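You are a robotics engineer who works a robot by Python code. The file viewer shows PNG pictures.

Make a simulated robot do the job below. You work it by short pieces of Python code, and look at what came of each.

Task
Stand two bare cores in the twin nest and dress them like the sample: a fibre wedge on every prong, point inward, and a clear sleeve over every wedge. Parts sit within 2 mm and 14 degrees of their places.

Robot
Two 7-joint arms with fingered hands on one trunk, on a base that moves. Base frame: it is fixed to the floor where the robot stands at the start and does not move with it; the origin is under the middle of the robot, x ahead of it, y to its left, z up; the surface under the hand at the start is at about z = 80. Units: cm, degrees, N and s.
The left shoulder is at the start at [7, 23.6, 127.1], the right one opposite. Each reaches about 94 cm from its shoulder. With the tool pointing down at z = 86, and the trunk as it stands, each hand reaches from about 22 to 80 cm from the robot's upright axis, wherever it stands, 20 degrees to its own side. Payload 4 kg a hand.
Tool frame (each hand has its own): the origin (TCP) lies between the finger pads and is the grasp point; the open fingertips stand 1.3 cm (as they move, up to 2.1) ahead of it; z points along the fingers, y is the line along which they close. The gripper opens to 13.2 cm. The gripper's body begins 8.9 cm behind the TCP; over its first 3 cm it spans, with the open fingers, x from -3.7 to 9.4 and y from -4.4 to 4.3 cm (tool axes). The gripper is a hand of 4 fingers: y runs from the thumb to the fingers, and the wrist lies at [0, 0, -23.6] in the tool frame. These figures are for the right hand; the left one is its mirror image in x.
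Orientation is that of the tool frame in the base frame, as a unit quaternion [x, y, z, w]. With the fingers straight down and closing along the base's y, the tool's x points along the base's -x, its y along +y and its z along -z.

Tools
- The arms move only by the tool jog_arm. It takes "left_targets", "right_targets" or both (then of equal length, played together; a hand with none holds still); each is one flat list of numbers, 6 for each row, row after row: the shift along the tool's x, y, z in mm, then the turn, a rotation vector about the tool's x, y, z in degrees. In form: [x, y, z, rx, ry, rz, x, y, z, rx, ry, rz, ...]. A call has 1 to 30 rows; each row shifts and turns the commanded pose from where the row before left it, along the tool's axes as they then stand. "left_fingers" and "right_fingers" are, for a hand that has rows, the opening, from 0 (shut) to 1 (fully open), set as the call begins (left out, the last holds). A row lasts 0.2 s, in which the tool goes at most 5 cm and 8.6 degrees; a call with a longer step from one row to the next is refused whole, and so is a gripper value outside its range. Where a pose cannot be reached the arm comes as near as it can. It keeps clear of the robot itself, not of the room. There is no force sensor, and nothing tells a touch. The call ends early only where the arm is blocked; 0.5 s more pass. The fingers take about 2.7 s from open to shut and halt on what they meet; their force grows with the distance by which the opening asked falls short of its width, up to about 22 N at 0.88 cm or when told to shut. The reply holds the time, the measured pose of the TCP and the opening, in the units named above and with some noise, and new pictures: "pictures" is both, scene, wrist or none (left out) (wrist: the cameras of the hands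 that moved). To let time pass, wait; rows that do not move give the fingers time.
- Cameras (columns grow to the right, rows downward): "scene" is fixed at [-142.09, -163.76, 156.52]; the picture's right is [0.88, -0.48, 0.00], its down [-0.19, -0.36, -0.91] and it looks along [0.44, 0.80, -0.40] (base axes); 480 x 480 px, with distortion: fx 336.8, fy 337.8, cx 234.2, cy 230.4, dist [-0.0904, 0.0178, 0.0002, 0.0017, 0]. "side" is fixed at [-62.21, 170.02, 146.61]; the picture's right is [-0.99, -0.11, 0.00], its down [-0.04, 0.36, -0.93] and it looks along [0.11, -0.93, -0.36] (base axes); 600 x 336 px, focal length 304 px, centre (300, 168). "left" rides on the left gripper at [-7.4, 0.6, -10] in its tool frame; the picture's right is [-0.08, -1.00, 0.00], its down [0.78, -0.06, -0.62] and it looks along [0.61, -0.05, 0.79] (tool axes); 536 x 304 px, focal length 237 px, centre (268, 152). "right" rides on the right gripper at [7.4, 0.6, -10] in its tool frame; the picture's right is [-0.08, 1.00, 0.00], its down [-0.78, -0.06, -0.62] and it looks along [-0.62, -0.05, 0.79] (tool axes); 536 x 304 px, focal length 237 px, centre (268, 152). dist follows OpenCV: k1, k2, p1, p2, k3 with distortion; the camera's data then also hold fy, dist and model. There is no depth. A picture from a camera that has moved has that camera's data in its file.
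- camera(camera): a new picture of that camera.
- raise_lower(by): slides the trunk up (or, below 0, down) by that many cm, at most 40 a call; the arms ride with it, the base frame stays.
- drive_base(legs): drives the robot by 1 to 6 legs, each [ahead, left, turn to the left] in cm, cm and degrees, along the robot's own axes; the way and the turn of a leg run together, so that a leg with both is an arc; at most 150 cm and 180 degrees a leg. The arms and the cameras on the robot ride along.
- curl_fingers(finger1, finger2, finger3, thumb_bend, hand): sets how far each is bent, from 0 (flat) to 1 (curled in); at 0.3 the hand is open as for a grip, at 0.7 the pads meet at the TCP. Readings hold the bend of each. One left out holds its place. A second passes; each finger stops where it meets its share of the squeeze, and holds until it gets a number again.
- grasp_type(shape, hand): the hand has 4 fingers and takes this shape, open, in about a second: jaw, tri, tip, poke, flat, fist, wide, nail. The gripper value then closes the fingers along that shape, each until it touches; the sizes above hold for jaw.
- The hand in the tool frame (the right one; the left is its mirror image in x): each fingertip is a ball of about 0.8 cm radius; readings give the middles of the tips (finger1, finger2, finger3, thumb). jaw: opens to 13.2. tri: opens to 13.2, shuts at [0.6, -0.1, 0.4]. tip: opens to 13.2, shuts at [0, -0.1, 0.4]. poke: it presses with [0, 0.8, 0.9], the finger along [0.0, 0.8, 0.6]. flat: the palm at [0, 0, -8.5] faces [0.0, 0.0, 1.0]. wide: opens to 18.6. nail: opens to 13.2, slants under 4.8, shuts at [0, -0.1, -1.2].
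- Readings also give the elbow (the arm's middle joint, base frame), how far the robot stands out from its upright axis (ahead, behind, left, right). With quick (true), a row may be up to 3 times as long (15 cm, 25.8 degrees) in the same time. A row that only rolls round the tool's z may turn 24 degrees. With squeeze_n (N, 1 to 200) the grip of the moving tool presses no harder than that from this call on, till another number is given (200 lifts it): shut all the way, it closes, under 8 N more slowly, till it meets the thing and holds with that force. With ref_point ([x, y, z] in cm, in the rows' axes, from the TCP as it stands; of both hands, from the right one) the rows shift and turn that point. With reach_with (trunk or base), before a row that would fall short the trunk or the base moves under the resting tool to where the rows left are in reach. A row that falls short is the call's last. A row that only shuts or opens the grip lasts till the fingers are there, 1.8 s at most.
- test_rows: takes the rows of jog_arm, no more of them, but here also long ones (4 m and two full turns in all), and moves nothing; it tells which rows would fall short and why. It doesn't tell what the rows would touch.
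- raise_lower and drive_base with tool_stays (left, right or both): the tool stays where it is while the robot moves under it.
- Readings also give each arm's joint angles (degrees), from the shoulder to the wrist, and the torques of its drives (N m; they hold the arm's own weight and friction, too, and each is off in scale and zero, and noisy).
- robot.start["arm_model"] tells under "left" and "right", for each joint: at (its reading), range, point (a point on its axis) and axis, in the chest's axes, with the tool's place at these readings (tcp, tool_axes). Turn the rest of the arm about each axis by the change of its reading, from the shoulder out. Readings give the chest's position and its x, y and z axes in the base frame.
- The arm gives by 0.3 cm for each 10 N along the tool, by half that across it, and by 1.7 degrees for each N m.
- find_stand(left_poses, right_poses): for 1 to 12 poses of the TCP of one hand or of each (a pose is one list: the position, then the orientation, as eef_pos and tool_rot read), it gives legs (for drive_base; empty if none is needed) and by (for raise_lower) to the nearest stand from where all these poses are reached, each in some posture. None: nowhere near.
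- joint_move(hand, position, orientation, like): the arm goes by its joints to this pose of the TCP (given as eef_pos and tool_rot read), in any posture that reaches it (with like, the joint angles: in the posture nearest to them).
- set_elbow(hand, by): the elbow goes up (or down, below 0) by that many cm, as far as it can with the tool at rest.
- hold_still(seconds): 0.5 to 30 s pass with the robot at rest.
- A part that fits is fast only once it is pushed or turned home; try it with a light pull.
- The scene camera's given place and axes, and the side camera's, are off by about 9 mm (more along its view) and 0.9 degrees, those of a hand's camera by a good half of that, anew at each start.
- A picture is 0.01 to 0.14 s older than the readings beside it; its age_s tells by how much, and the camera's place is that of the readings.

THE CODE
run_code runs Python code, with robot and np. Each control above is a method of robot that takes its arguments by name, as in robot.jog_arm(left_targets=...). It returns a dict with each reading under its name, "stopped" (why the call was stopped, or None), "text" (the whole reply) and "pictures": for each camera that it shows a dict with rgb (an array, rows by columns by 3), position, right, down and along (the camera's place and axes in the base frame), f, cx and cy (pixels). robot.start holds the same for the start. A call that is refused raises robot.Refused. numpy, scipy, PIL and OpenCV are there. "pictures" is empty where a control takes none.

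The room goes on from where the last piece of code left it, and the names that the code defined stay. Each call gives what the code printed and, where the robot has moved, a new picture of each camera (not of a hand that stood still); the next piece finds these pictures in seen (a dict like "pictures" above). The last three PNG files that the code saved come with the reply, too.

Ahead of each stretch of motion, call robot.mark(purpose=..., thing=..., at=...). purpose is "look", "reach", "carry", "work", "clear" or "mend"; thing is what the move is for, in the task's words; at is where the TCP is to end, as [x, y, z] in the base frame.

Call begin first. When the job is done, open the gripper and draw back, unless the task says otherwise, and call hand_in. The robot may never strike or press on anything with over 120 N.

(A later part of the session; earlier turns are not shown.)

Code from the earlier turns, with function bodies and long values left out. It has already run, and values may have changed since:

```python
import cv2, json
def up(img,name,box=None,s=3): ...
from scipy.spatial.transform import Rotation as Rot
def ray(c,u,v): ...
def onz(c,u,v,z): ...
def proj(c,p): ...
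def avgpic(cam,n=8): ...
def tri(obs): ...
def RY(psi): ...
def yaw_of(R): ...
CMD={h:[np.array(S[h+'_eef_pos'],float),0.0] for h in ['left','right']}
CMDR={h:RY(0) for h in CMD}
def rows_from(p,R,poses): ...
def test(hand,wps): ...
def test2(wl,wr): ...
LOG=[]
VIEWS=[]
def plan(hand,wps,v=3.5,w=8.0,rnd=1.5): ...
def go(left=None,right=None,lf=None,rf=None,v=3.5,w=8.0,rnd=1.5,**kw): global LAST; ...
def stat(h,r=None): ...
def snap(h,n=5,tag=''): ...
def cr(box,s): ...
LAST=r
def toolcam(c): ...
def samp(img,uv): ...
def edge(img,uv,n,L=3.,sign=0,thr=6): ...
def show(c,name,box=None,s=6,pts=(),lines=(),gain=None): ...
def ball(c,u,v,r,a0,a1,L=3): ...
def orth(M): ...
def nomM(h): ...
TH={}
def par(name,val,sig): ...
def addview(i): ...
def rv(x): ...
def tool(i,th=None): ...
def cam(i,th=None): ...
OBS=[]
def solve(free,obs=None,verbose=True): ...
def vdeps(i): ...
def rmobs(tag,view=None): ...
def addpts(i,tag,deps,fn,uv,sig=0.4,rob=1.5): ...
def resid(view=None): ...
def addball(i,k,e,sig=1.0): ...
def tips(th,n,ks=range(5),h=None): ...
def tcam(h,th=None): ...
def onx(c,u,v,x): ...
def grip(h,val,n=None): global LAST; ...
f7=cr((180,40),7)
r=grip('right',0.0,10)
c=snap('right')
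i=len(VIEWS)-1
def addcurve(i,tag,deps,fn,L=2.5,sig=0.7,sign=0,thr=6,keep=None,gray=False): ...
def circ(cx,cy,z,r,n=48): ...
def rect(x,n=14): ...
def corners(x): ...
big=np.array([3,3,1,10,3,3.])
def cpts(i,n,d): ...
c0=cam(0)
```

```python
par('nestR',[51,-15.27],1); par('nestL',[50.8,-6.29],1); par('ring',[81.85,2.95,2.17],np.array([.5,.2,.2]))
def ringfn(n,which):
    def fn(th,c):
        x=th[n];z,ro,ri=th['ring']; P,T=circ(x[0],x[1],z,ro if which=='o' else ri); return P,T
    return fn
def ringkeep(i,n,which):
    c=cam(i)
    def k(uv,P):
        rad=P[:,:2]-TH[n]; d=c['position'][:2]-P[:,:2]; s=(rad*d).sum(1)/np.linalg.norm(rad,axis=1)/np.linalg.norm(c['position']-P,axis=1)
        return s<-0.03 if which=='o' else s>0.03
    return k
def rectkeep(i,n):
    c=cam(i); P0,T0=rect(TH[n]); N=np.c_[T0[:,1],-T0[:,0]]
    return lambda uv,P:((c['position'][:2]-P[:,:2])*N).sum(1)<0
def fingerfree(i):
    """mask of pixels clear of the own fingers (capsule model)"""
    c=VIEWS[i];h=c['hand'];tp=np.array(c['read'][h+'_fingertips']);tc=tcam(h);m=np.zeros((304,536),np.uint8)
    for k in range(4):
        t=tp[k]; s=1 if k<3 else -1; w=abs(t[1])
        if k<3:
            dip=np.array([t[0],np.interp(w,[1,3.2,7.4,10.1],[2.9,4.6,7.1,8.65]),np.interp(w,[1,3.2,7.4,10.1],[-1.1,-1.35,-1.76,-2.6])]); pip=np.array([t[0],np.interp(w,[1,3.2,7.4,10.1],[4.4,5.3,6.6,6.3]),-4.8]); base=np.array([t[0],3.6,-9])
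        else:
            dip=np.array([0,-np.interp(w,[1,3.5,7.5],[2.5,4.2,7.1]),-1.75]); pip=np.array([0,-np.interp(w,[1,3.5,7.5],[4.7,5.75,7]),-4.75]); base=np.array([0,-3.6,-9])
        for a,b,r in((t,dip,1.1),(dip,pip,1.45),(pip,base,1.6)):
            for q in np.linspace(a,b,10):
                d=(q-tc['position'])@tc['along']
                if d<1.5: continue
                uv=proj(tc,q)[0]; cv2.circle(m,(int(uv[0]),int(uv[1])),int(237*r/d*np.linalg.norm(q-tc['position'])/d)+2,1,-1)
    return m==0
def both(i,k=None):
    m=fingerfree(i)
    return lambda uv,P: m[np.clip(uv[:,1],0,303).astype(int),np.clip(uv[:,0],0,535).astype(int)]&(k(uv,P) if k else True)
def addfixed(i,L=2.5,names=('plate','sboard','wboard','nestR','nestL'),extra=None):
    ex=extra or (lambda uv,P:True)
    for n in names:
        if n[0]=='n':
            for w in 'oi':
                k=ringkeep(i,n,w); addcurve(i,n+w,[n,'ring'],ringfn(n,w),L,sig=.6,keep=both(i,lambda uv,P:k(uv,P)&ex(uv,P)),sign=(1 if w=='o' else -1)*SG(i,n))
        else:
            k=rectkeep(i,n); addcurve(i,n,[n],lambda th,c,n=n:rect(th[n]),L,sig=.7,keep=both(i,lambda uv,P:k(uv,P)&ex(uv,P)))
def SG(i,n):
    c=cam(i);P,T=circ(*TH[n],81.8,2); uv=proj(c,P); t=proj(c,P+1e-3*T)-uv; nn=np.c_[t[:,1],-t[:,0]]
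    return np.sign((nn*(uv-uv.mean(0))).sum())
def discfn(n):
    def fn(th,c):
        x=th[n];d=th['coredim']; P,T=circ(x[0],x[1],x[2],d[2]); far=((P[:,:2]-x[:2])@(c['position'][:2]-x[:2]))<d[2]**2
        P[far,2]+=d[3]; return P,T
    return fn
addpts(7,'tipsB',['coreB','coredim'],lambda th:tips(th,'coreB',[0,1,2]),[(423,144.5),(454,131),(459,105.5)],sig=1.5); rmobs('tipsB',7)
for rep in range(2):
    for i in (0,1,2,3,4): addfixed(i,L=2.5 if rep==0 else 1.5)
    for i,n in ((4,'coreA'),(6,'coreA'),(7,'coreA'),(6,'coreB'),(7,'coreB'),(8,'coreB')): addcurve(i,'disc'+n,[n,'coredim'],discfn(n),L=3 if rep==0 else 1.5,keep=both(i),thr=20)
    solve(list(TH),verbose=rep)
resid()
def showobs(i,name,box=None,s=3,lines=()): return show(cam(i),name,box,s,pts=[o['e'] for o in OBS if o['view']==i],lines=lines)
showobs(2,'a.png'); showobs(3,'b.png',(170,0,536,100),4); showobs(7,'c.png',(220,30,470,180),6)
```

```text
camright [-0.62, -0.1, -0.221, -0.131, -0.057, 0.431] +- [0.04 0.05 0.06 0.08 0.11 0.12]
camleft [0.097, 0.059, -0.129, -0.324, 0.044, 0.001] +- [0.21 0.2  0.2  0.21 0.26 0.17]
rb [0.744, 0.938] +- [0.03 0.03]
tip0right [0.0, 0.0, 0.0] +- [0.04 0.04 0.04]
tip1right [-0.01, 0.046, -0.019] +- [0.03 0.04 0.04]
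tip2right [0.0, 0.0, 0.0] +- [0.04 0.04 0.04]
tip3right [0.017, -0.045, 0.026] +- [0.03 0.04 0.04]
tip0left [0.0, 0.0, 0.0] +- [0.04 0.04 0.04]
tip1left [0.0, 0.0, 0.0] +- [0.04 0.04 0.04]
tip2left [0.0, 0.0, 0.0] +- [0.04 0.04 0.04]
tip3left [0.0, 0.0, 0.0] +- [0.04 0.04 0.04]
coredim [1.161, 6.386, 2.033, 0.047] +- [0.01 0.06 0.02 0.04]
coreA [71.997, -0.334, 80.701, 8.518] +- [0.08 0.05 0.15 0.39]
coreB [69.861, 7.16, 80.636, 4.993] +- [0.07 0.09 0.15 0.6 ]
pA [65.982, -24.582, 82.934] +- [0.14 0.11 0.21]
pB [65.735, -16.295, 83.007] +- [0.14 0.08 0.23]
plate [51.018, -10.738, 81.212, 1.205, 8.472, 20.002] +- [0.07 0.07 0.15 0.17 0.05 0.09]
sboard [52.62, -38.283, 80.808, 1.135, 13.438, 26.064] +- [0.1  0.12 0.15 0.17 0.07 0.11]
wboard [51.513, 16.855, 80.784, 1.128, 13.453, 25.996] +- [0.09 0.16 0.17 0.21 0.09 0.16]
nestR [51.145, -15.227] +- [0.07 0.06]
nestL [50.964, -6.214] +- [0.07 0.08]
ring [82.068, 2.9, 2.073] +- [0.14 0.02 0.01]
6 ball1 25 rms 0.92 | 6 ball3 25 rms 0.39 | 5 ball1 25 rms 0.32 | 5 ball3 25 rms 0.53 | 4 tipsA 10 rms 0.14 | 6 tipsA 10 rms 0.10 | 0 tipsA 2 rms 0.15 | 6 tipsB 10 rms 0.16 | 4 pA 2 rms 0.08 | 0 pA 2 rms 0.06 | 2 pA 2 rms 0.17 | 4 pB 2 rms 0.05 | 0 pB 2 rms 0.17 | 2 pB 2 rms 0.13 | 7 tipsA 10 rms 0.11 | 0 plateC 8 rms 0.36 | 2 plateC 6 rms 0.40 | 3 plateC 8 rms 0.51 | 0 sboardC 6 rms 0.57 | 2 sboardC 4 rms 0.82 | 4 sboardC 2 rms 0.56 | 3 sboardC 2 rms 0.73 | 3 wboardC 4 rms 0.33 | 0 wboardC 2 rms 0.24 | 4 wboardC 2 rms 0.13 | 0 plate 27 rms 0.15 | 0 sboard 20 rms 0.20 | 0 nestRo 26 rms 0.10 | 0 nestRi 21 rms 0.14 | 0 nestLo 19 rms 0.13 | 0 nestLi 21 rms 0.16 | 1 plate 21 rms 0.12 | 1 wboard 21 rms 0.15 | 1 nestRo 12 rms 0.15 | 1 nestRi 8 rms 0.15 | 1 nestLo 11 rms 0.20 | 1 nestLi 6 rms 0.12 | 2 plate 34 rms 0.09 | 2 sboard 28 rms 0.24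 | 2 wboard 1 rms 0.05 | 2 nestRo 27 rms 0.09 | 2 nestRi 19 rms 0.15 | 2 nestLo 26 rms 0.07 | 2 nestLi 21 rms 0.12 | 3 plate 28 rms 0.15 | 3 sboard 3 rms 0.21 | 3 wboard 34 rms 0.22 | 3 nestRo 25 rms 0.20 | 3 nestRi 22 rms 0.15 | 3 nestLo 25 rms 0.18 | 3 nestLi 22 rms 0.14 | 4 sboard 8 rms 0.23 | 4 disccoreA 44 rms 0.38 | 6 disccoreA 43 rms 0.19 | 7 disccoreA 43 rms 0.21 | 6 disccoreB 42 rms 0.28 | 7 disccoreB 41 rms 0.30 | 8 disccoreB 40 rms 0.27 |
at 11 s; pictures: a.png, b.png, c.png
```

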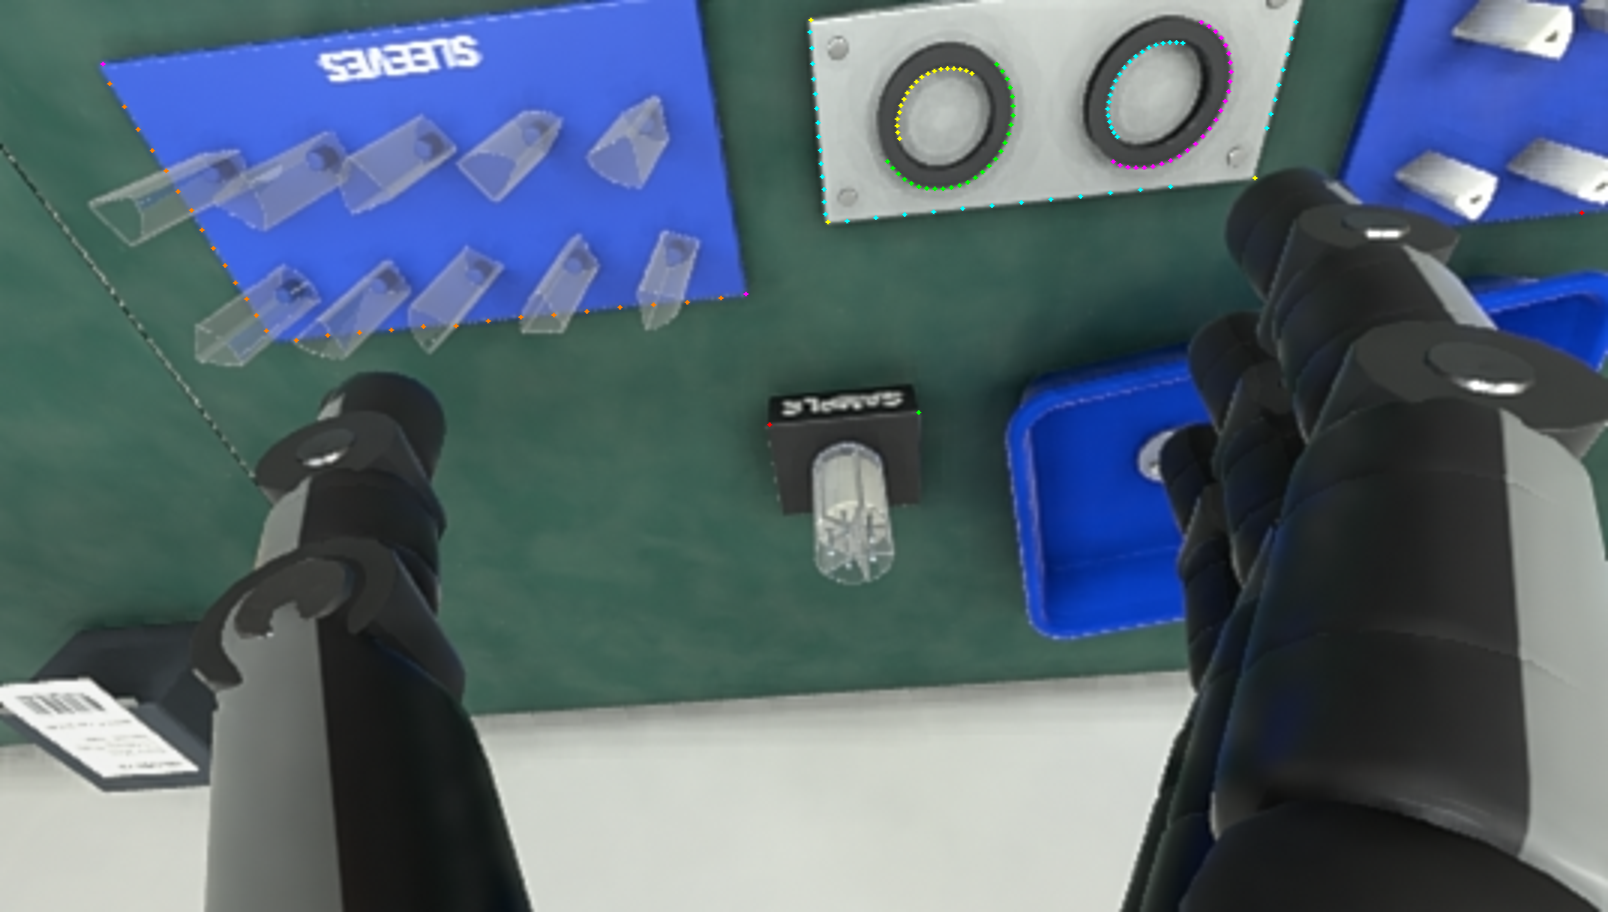

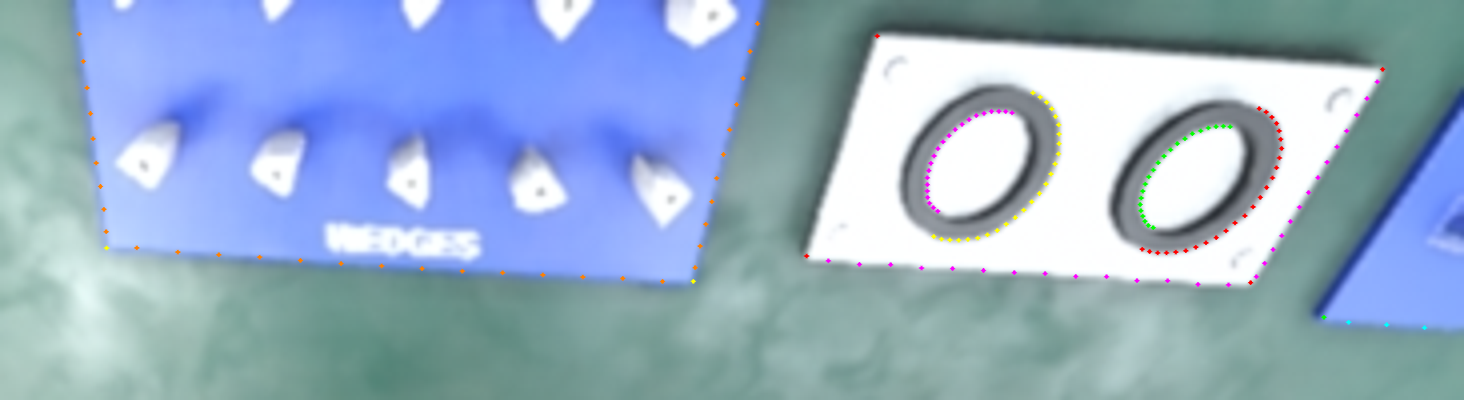

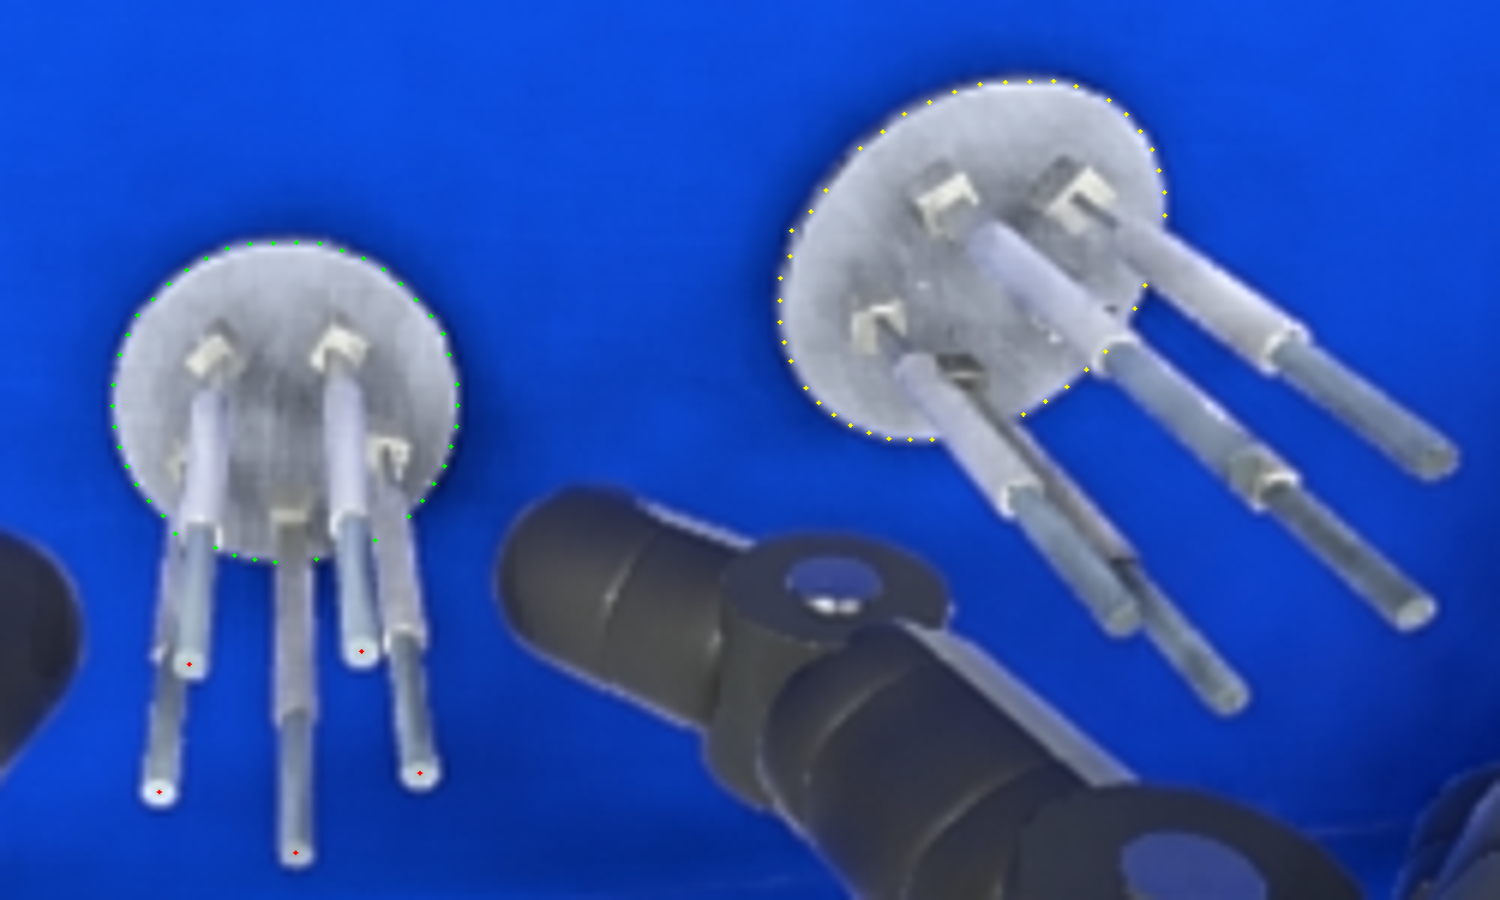

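```python
psi=60; u=np.array([np.cos(np.radians(psi)),np.sin(np.radians(psi))]); w=np.array([-u[1],u[0]])
xy=TH['nestR']-0.45*u+0.15*w
robot.mark(purpose='carry',thing='bare core',at=[float(xy[0]),float(xy[1]),87.2])
r=go(right=[([71.48,-0.33,93.5],8.6,2.2),([xy[0]+1,xy[1]+.7,93],psi),([xy[0],xy[1],89.0],psi,2)],v=3)
c=snap('right'); addview(len(VIEWS)-1); i=len(VIEWS)-1
addfixed(i,L=5,names=('plate','nestL'))
showobs(i,'a.png',s=3); show(c,'b.png',(200,40,340,190),8)
```

```text
right cmd [ 50.79 -15.54  89.  ] 60.0 err [0.02 0.07 0.09] rot [0.04 0.16 0.  ] grip 1.2 j7 22.6 t 15.1
view 9 right
at 15 s; pictures: scene, right, side, a.png, b.png
```

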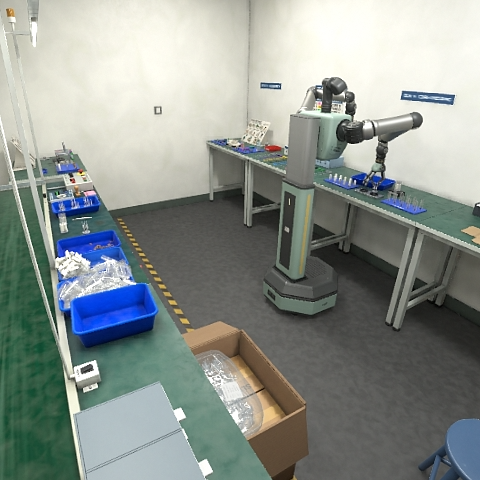

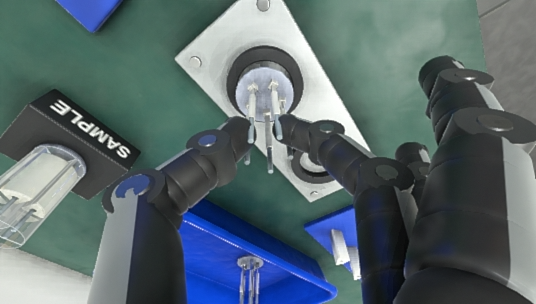

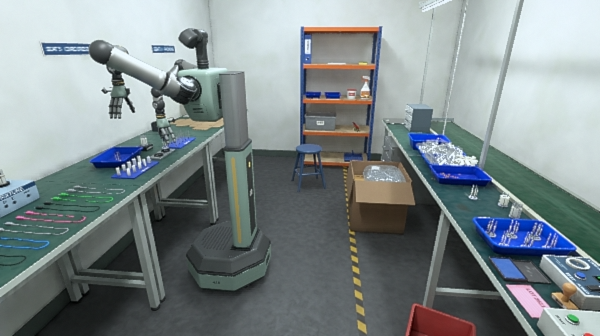

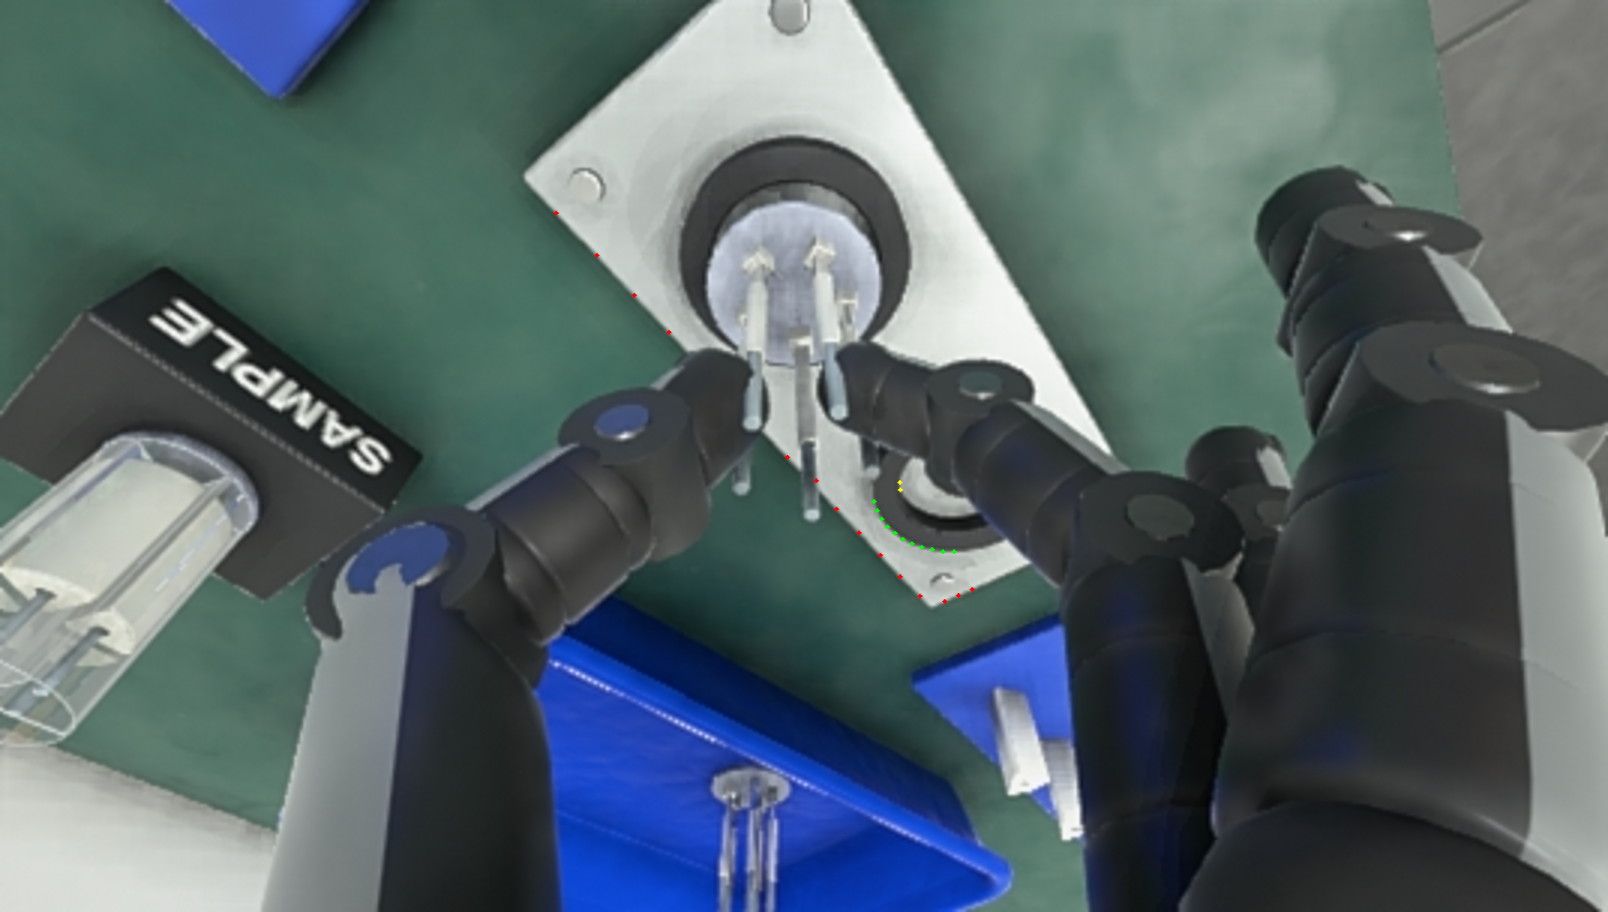

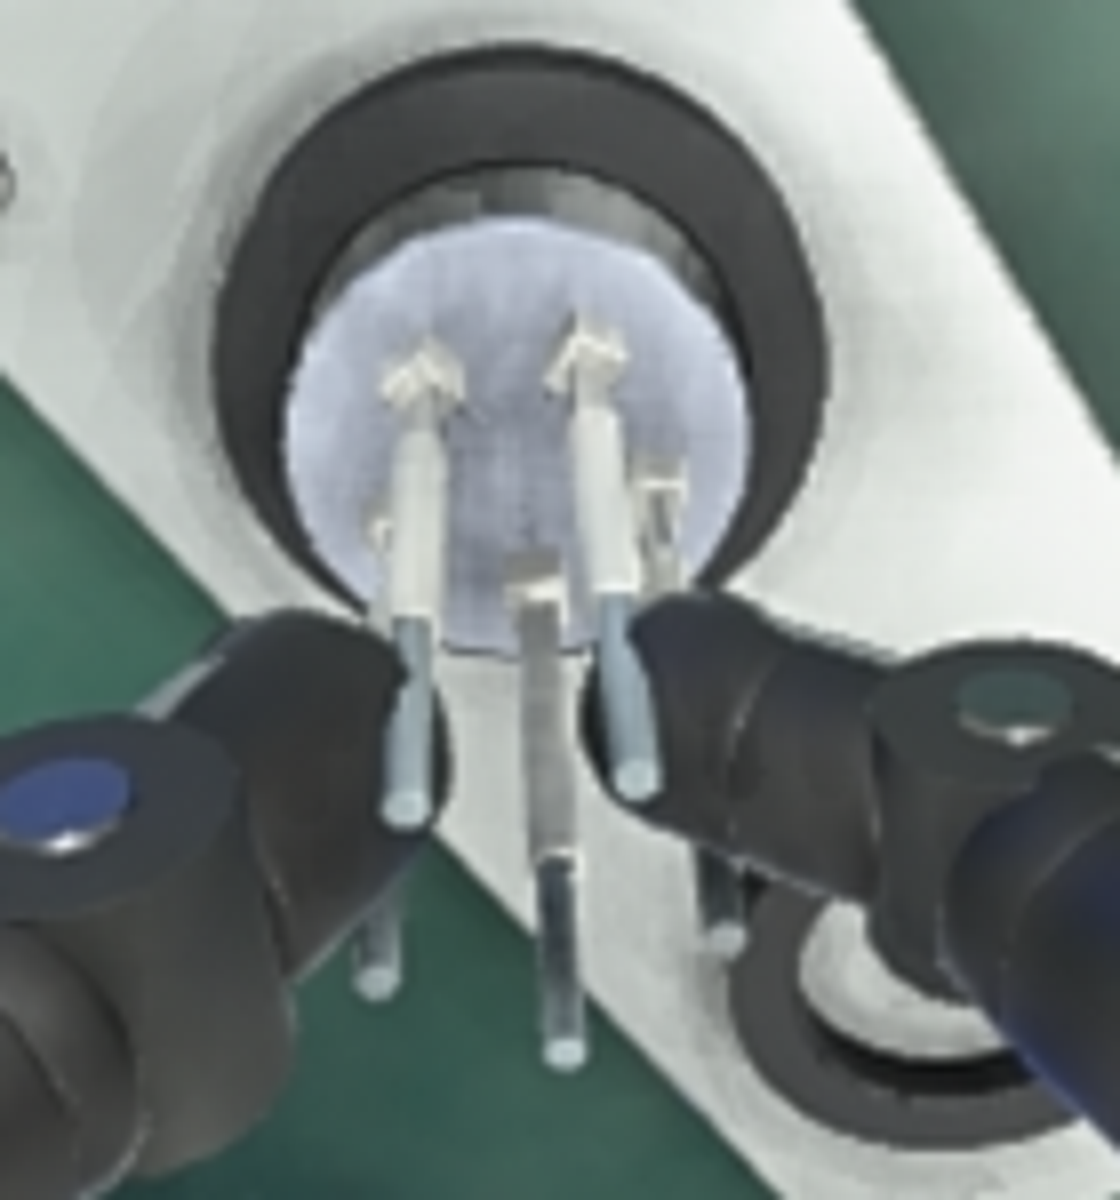

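```python
print(LAST['right_fingertips'],LAST['right_bend'])
def pose6(x): return np.array(x[:3]),rv([x[4],x[5],0])@rv([0,0,x[3]])
def heldcore(n):
    def tipsfn(th,ks=range(5)):
        p,R=pose6(th[n]);d=th['coredim'];a=np.radians(72*np.array(list(ks)))
        return np.c_[d[0]*np.cos(a),d[0]*np.sin(a),np.full(len(a),d[1])]@R.T+p
    def disc(th,c):
        p,R=pose6(th[n]);P,T=circ(0,0,0,th['coredim'][2]);return P@R.T+p,T@R.T
    return tipsfn,disc
def ringbot(n):
    def fn(th,c): return circ(*th[n],th['plate'][2],th['ring'][1])
    return fn
def platenear(i,L=2.5,ex=None):
    pass
par('hA',[51.1,-15.2,83.5,62,0,0],np.array([1,1,1,20,5,5.]))
tf,df=heldcore('hA'); f9=cr((200,40),8)
addpts(9,'hAt',['hA','coredim'],tf,[f9(*p) for p in [(565,1052),(724,938),(637,777),(406,805),(376,982)]])
cpts(9,'plate',{0:(524,177),1:(931,606)}); cpts(9,'sboard',{1:(280,99)}); cpts(9,'wboard',{0:(912,680)})
addpts(9,'pA',['pA'],lambda th:th['pA'],[(90/3,314/3)],sig=.7); addpts(9,'pB',['pB'],lambda th:th['pB'],[(389/3,512/3)],sig=.7)
solve(list(TH),verbose=False)
def addringnear(i,n,L=2):
    k=ringkeep(i,n,'i'); addcurve(i,n+'b',[n,'ring','plate'],ringbot(n),L,sig=.8,keep=both(i,k),sign=SG(i,n))
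for rep in range(2):
    addcurve(9,'hAd',['hA','coredim'],df,L=3 if rep==0 else 1.5,keep=both(9,lambda uv,P:uv[:,1]<112),thr=12)
    addfixed(9,L=2,names=('plate','nestL','sboard')); addringnear(9,'nestR')
    for j in (0,2): addringnear(j,'nestR');addringnear(j,'nestL')
    addcurve(9,'nestRo',['nestR','ring'],ringfn('nestR','o'),1.5,keep=both(9,lambda uv,P:(uv[:,1]>86)&(uv[:,1]<112)),sign=SG(9,'nestR'))
    solve(list(TH),verbose=rep)
resid(9); showobs(9,'a.png',(160,20,380,210),6,lines=[proj(cam(9),circ(*TH['nestR'],TH['ring'][0],TH['ring'][2])[0])])
print(TH['v9'],tool(9)[0])
```

```text
[[2.28, 7.75, 0.41], [0.05, 0.88, 0.43], [-2.34, 7.83, 0.48], [-0.03, -1.54, 0.34]] [0.26, 0.7, 0.27, 0.65]
camright [-0.636, -0.092, -0.186, -0.141, -0.147, 0.374] +- [0.04 0.04 0.06 0.08 0.09 0.11]
camleft [0.031, 0.171, -0.138, -0.274, 0.003, -0.014] +- [0.2  0.18 0.2  0.2  0.26 0.16]
rb [0.738, 0.942] +- [0.03 0.03]
tip0right [0.0, 0.0, 0.0] +- [0.04 0.04 0.04]
tip1right [-0.018, 0.047, -0.018] +- [0.03 0.03 0.04]
tip2right [0.0, 0.0, 0.0] +- [0.04 0.04 0.04]
tip3right [-0.001, -0.029, 0.025] +- [0.03 0.03 0.04]
tip0left [0.0, 0.0, 0.0] +- [0.04 0.04 0.04]
tip1left [0.0, 0.0, 0.0] +- [0.04 0.04 0.04]
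tip2left [0.0, 0.0, 0.0] +- [0.04 0.04 0.04]
tip3left [0.0, 0.0, 0.0] +- [0.04 0.04 0.04]
coredim [1.16, 6.37, 2.028, 0.057] +- [0.01 0.05 0.02 0.04]
coreA [72.027, -0.315, 80.717, 8.587] +- [0.08 0.05 0.15 0.39]
coreB [69.889, 7.166, 80.647, 5.06] +- [0.07 0.08 0.15 0.6 ]
pA [66.058, -24.559, 82.97] +- [0.12 0.07 0.14]
pB [65.792, -16.251, 82.989] +- [0.11 0.06 0.15]
plate [51.116, -10.727, 81.19, 1.243, 8.481, 19.999] +- [0.05 0.06 0.11 0.15 0.04 0.07]
sboard [52.728, -38.274, 80.777, 1.239, 13.437, 26.076] +- [0.08 0.09 0.13 0.17 0.07 0.1 ]
wboard [51.573, 16.92, 80.656, 1.11, 13.437, 26.072] +- [0.08 0.14 0.13 0.2  0.08 0.15]
nestR [51.245, -15.216] +- [0.05 0.05]
nestL [51.059, -6.182] +- [0.05 0.07]
ring [82.033, 2.899, 2.082] +- [0.11 0.01 0.01]
hA [51.163, -15.366, 83.698, 62.651, -1.505, -1.004] +- [0.06 0.06 0.14 0.5  0.3  0.23]
9 hAt 10 rms 0.13 | 9 plateC 4 rms 0.36 | 9 sboardC 2 rms 0.77 | 9 wboardC 2 rms 0.94 | 9 pA 2 rms 0.13 | 9 pB 2 rms 0.36 | 9 hAd 31 rms 0.21 | 9 plate 14 rms 0.20 | 9 nestLo 12 rms 0.17 | 9 nestLi 3 rms 0.46 | 9 sboard 1 rms 0.77 | 9 nestRb 17 rms 0.10 | 9 nestRo 11 rms 0.20 | 
[-0.07  0.03 -0.01  0.02  0.01  0.01] [ 50.73 -15.54  89.05]
at 15 s; pictures: a.png
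```

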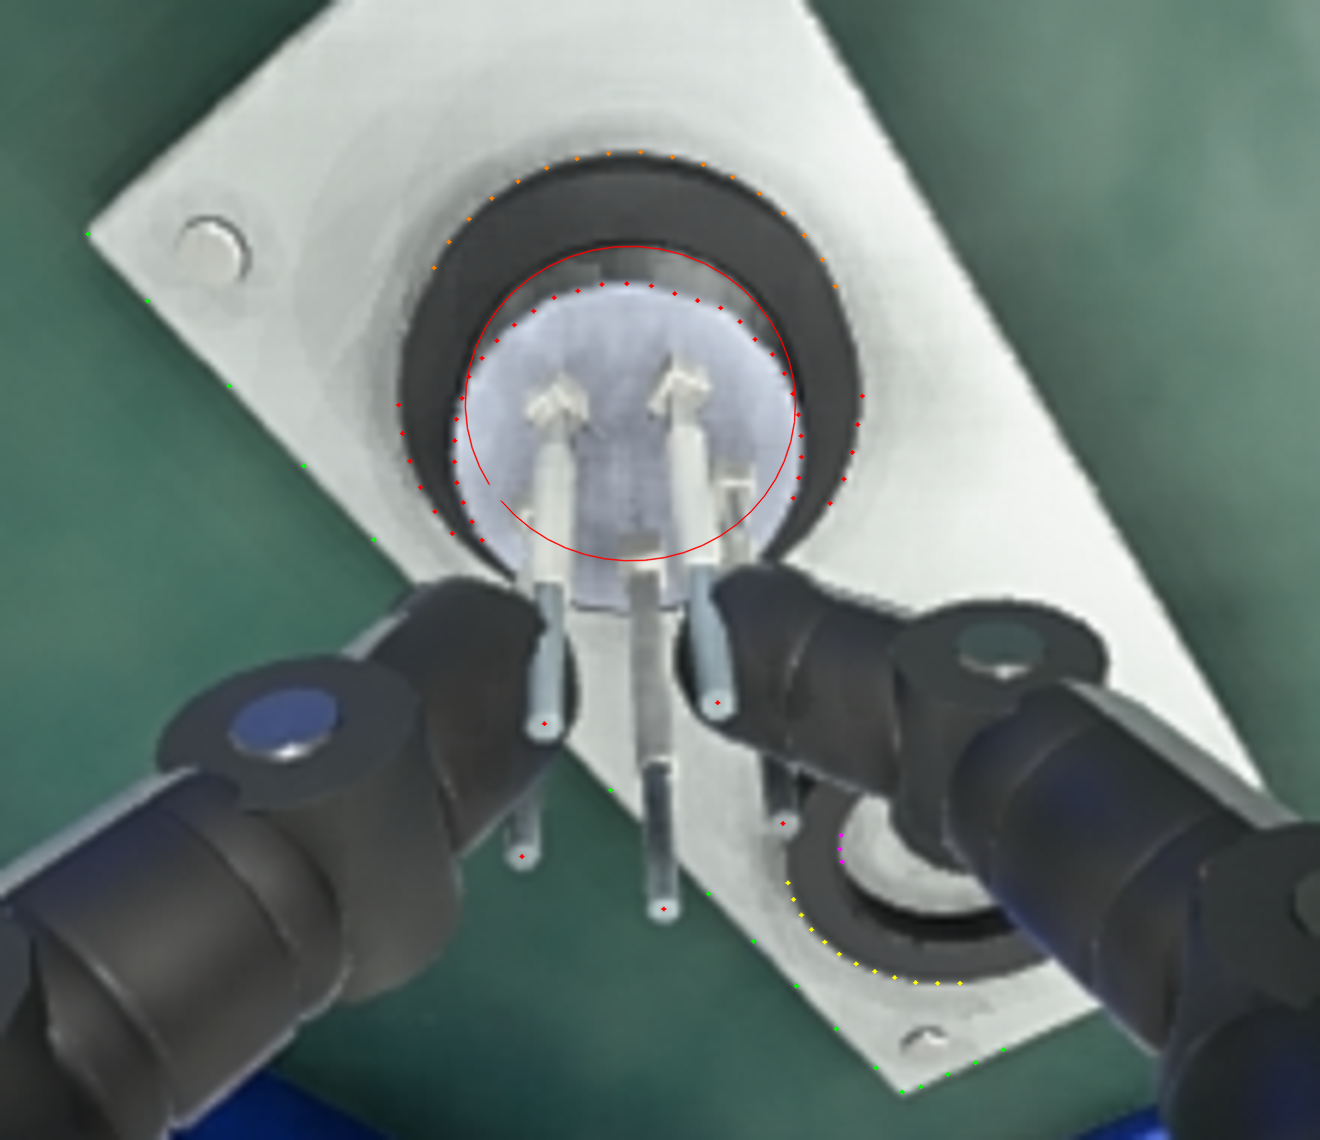

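```python
p=CMD['right'][0]+[0.074,0.162,0]
r=go(right=[(p-[0,0,0.6],60,0.6),(p-[0,0,2.0],60,0.5)],rnd=1)
print(r['right_fingertips'])
c=snap('right'); addview(len(VIEWS)-1); i=len(VIEWS)-1
show(c,'a.png',(180,30,360,190),8,lines=[proj(cam(i),circ(*TH['nestR'],TH['ring'][0],TH['ring'][2])[0])])
```

```text
right cmd [ 50.86 -15.38  87.  ] 60.0 err [-0.1   0.12  0.18] rot [0.2  0.11 0.  ] grip 1.2 j7 21.8 t 16.5
[[2.28, 7.75, 0.41], [0.05, 0.88, 0.43], [-2.34, 7.83, 0.48], [-0.01, -1.6, 0.22]]
view 10 right
at 16 s; pictures: scene, right, side, a.png
```

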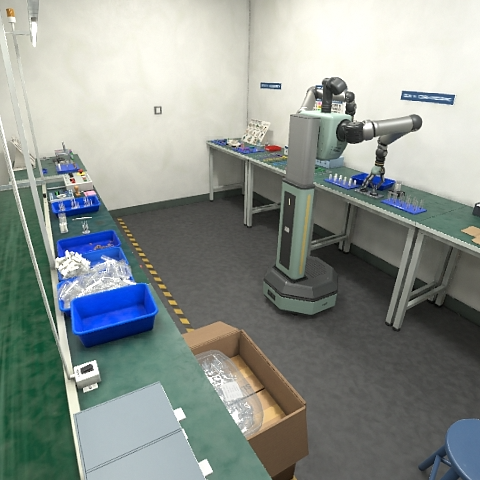

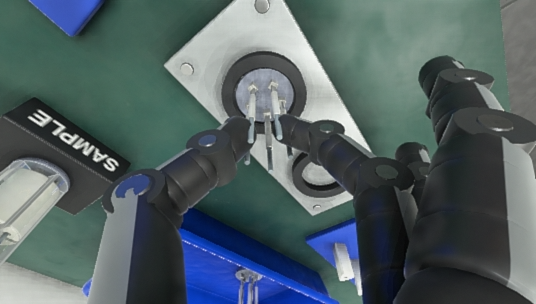

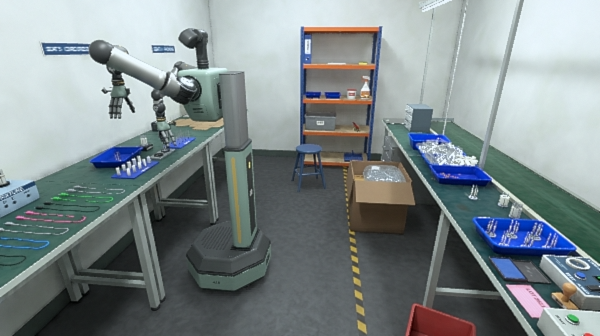

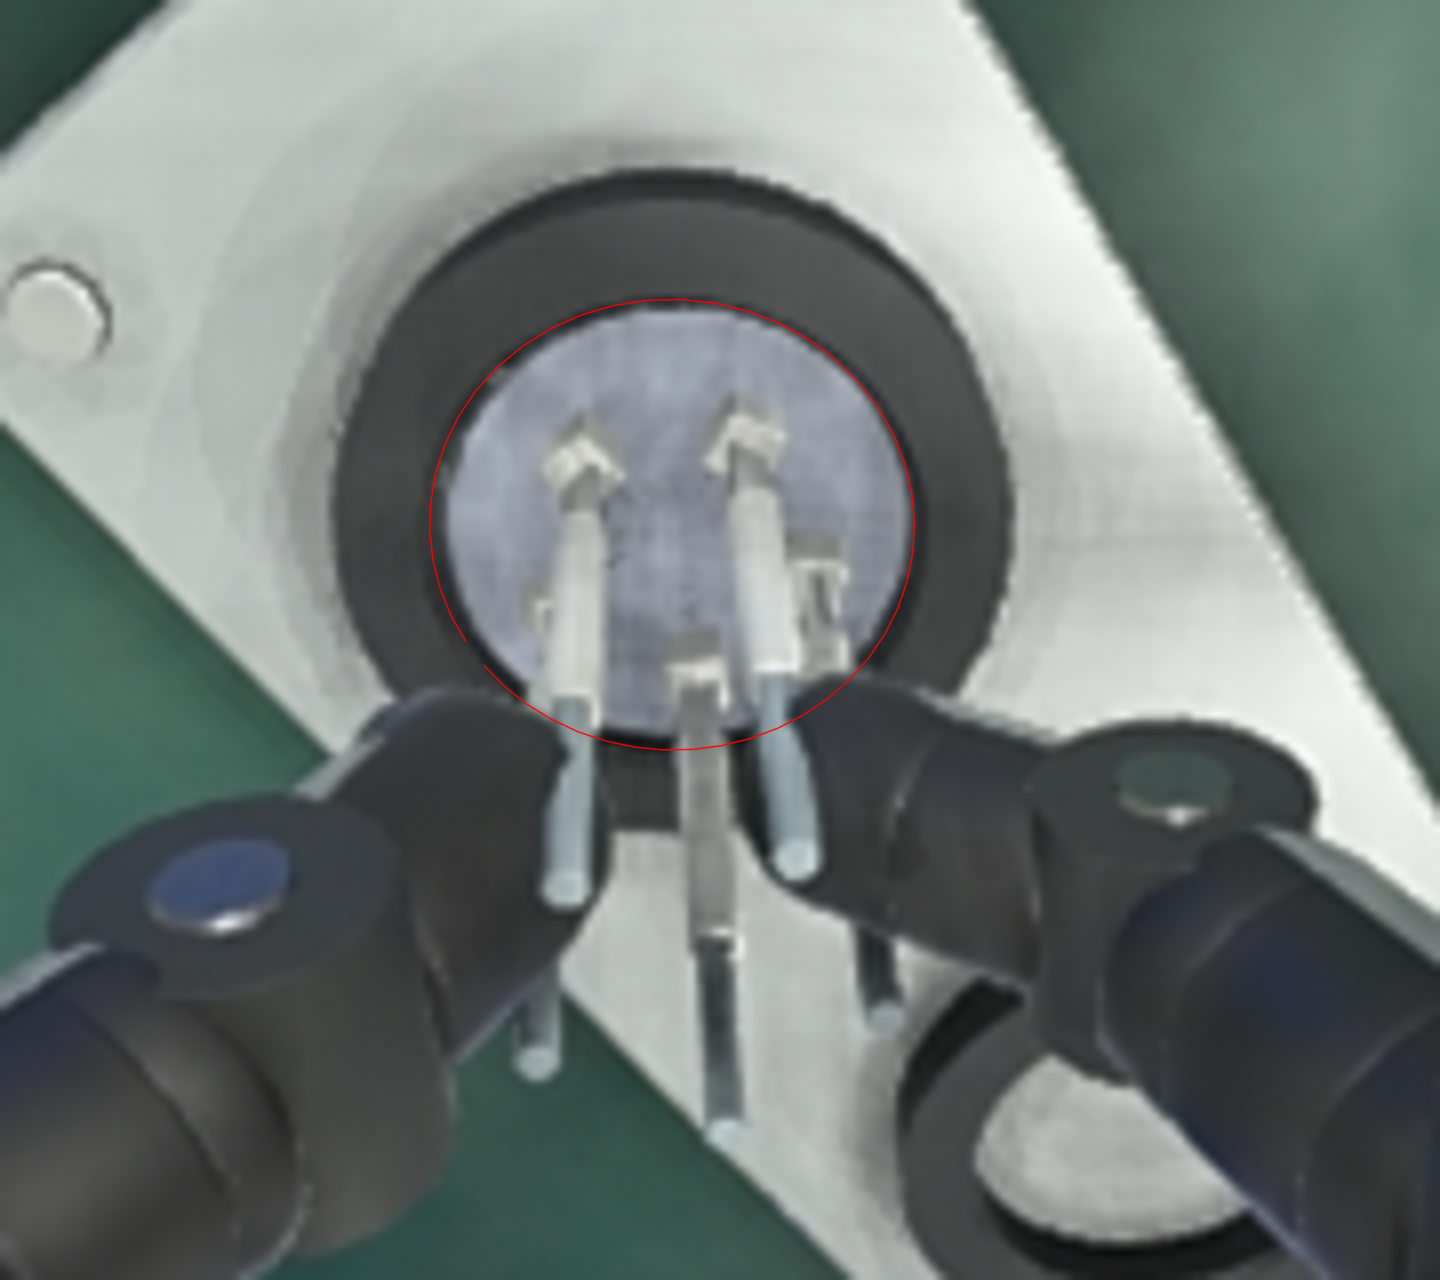

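```python
# general poses: [x,y,z,yaw,tx,ty] ; tx,ty = tilt about the tool's x,y
def RP(q): return RY(q[3])*Rot.from_rotvec([q[4],q[5],0],degrees=True)
Q={h:np.r_[CMD[h][0],CMD[h][1],0,0] for h in CMD}
def full(w):
    w=np.array(w,float); return np.r_[w,np.zeros(6-len(w))]
def plan(hand,wps,v=3.5,w=8.0,rnd=1.5):
    P=[Q[hand].copy()]; T=[0.]
    for wp in wps:
        q,vv=(full(wp[0]),wp[1]) if isinstance(wp,tuple) else (full(wp),v)
        dq=q-P[-1]; t=max(np.linalg.norm(dq[:3])/vv,np.linalg.norm(dq[3:])/w,1e-3)
        P.append(q);T.append(T[-1]+t)
    P=np.array(P);T=np.array(T); n=max(int(np.ceil(T[-1]+rnd-1e-6)),1)
    T=T*((n-rnd)/T[-1] if n>rnd else 1)
    out=[[np.mean(np.interp(i-np.linspace(0,rnd,15),T,P[:,k])) for k in range(6)] for i in range(1,n+1)]
    out[-1]=list(P[-1]); return np.array(out)
def mkrows(h,seg,q0=None):
    q0=Q[h] if q0 is None else q0
    return rows_from(q0[:3],RP(q0),[(q[:3],RP(q)) for q in seg])
def go(left=None,right=None,lf=None,rf=None,v=3.5,w=8.0,rnd=1.5,delay={},**kw):
    global LAST
    pl={h:plan(h,wps,v,w,rnd) for h,wps in (('left',left),('right',right)) if wps is not None}
    for h in delay: pl[h]=np.vstack([np.tile(Q[h],(delay[h],1)),pl[h]])
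    n=max(len(a) for a in pl.values())
    for h in pl:
        while len(pl[h])<n: pl[h]=np.vstack([pl[h],pl[h][-1]])
    for s in range(0,n,30):
        a=dict(kw)
        for h in pl: a[h+'_targets']=mkrows(h,pl[h][s:s+30])
        if lf is not None and s==0: a['left_fingers']=float(lf)
        if rf is not None and s==0: a['right_fingers']=float(rf)
        r=robot.jog_arm(**a); LAST=r
        for h in pl:
            q=pl[h][s:s+30][-1]; Q[h]=q.copy(); CMD[h]=[q[:3].copy(),q[3]]; CMDR[h]=RP(q)
        LOG.append((r,{h:Q[h].copy() for h in Q}))
        if r['stopped'] or 'short' in r['text']: print('STOPPED',r['stopped']); print(r['text']); raise RuntimeError('stopped')
    for h in pl: stat(h)
    return r
def testq(left=None,right=None):
    kw={}
    for h,w in (('left',left),('right',right)):
        if w is not None: kw[h+'_targets']=mkrows(h,[full(x) for x in w])
    return '\n'.join(l[:420] for l in robot.test_rows(**kw)['text'].split('\n') if 'fingertips' not in l)
def snap(h,n=5,tag=''):
    c,_=avgpic(h,n); c['hand']=h; c['cmd']=(CMD[h][0].copy(),CMD[h][1]); c['q']=Q[h].copy(); c['read']=LAST; c['tag']=tag
    VIEWS.append(c); i=len(VIEWS)-1; addview(i)
    c['R0']=Rot.concatenate([c['Rc'],c['Rr'],RP(c['q'])]).mean().as_matrix()
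    print('view',i,h,tag); return i
print(RP([0,0,0,0,0,30]).apply([0,0,1]),RP([0,0,0,0,0,-30]).apply([0,0,1]))
def obspose(nest,az,d,z=90.5,tilt=-30): 
    return [TH[nest][0]-d*np.cos(np.radians(az)),TH[nest][1]-d*np.sin(np.radians(az)),z,az,0,tilt]
for az,d in ((60,13),(60,15),(45,14),(75,14)):
    o=obspose('nestR',az,d); print(az,d,np.array(o))
    print(testq(right=[[50.9,-15.4,92,60]]+[o]*8,left=[Q['left'],Q['left'],[51,0,95,0],[51.2,-15.2,90,0],[51.2,-15.2,90,-45],[51.2,-15.2,90,-90],[51.2,-15.2,90,0],[51.2,-15.2,90,90],[51.2,-15.2,90,120]]))
```

```text
[-0.5   0.   -0.87] [ 0.5   0.   -0.87]
60 13 [ 44.75 -26.47  90.5   60.     0.   -30.  ]
every row is in reach
60 15 [ 43.75 -28.21  90.5   60.     0.   -30.  ]
every row is in reach
45 14 [ 41.35 -25.12  90.5   45.     0.   -30.  ]
right hand would fall short: row 2 (row 2: joint 4 at its end (1 is at the shoulder); short by 1.2 cm and 3.0 degrees; the last pose is in reach with the trunk moved by 5.0 cm; with reach_with the robot looks for a place from which the rows are in reach)
75 14 [ 47.62 -28.74  90.5   75.     0.   -30.  ]
every row is in reach
at 16 s; pictures: scene, side
```

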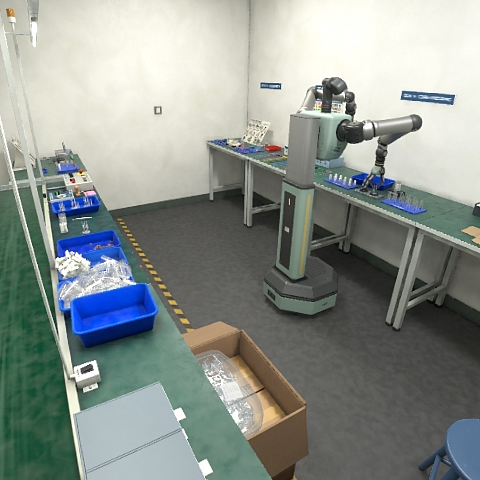

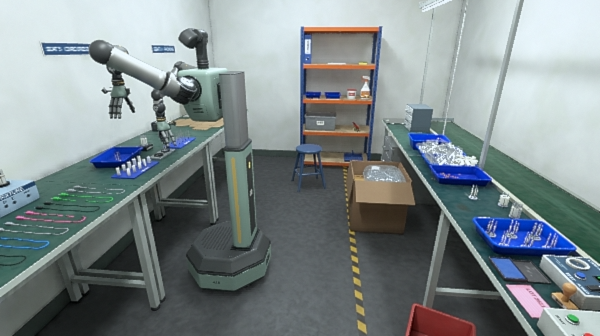

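```python
oR=obspose('nestR',60,13)
robot.mark(purpose='clear',thing='bare core',at=[float(x) for x in oR[:3]])
r=grip('right',0.3)
r=robot.grasp_type(shape='tip',hand='left'); LAST=r
p=Q['right'].copy()
r=go(right=[(np.r_[p[:2],90.5,60],1.8),oR],rf=0.8,left=[[62,13,101,0]],v=3,w=6)
print(r['right_fingertips'],r['left_fingertips'])
i=snap('right'); j=snap('left')
show(cam(i),'a.png',s=3,pts=[proj(cam(i),tips(TH,'coreB'))],lines=[proj(cam(i),circ(*TH[n],TH['ring'][0],TH['ring'][1])[0]) for n in('nestR','nestL')])
show(cam(j),'b.png',s=3,lines=[proj(cam(j),circ(*TH[n],TH['ring'][0],TH['ring'][1])[0]) for n in('nestR','nestL')]+[proj(cam(j),rect(TH['wboard'])[0])])
```

```text
right cmd [ 50.86 -15.38  87.  ] 60.0 err [-0.12  0.11  0.18] rot [0.2  0.11 0.  ] grip 4.02 j7 21.8 t 18.2
[0.0, 2.82, 0.53] [0.02, -3.0, 0.31] None
left cmd [ 62.  13. 101.] 0.0 err [-0.16 -0.15  0.14] rot [-0.11  0.11  0.  ] grip 13.18 j7 -108.2 t 22.1
right cmd [ 44.75 -26.47  90.5 ] 60.0 err [-0.12 -0.06  0.13] rot [0.07 0.17 0.19] grip 10.47 j7 -21.7 t 22.1
[[2.26, 10.29, -1.11], [-0.01, 6.15, 0.55], [-2.39, 10.06, -1.01], [0.01, -6.3, 0.41]] [[-2.31, 10.28, -1.14], [0.06, 7.41, 0.48], [2.32, 10.32, -1.18], [0.0, -7.59, 0.44]]
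view 11 right 
view 12 left
at 22 s; pictures: scene, right, left, side, a.png, b.png
```

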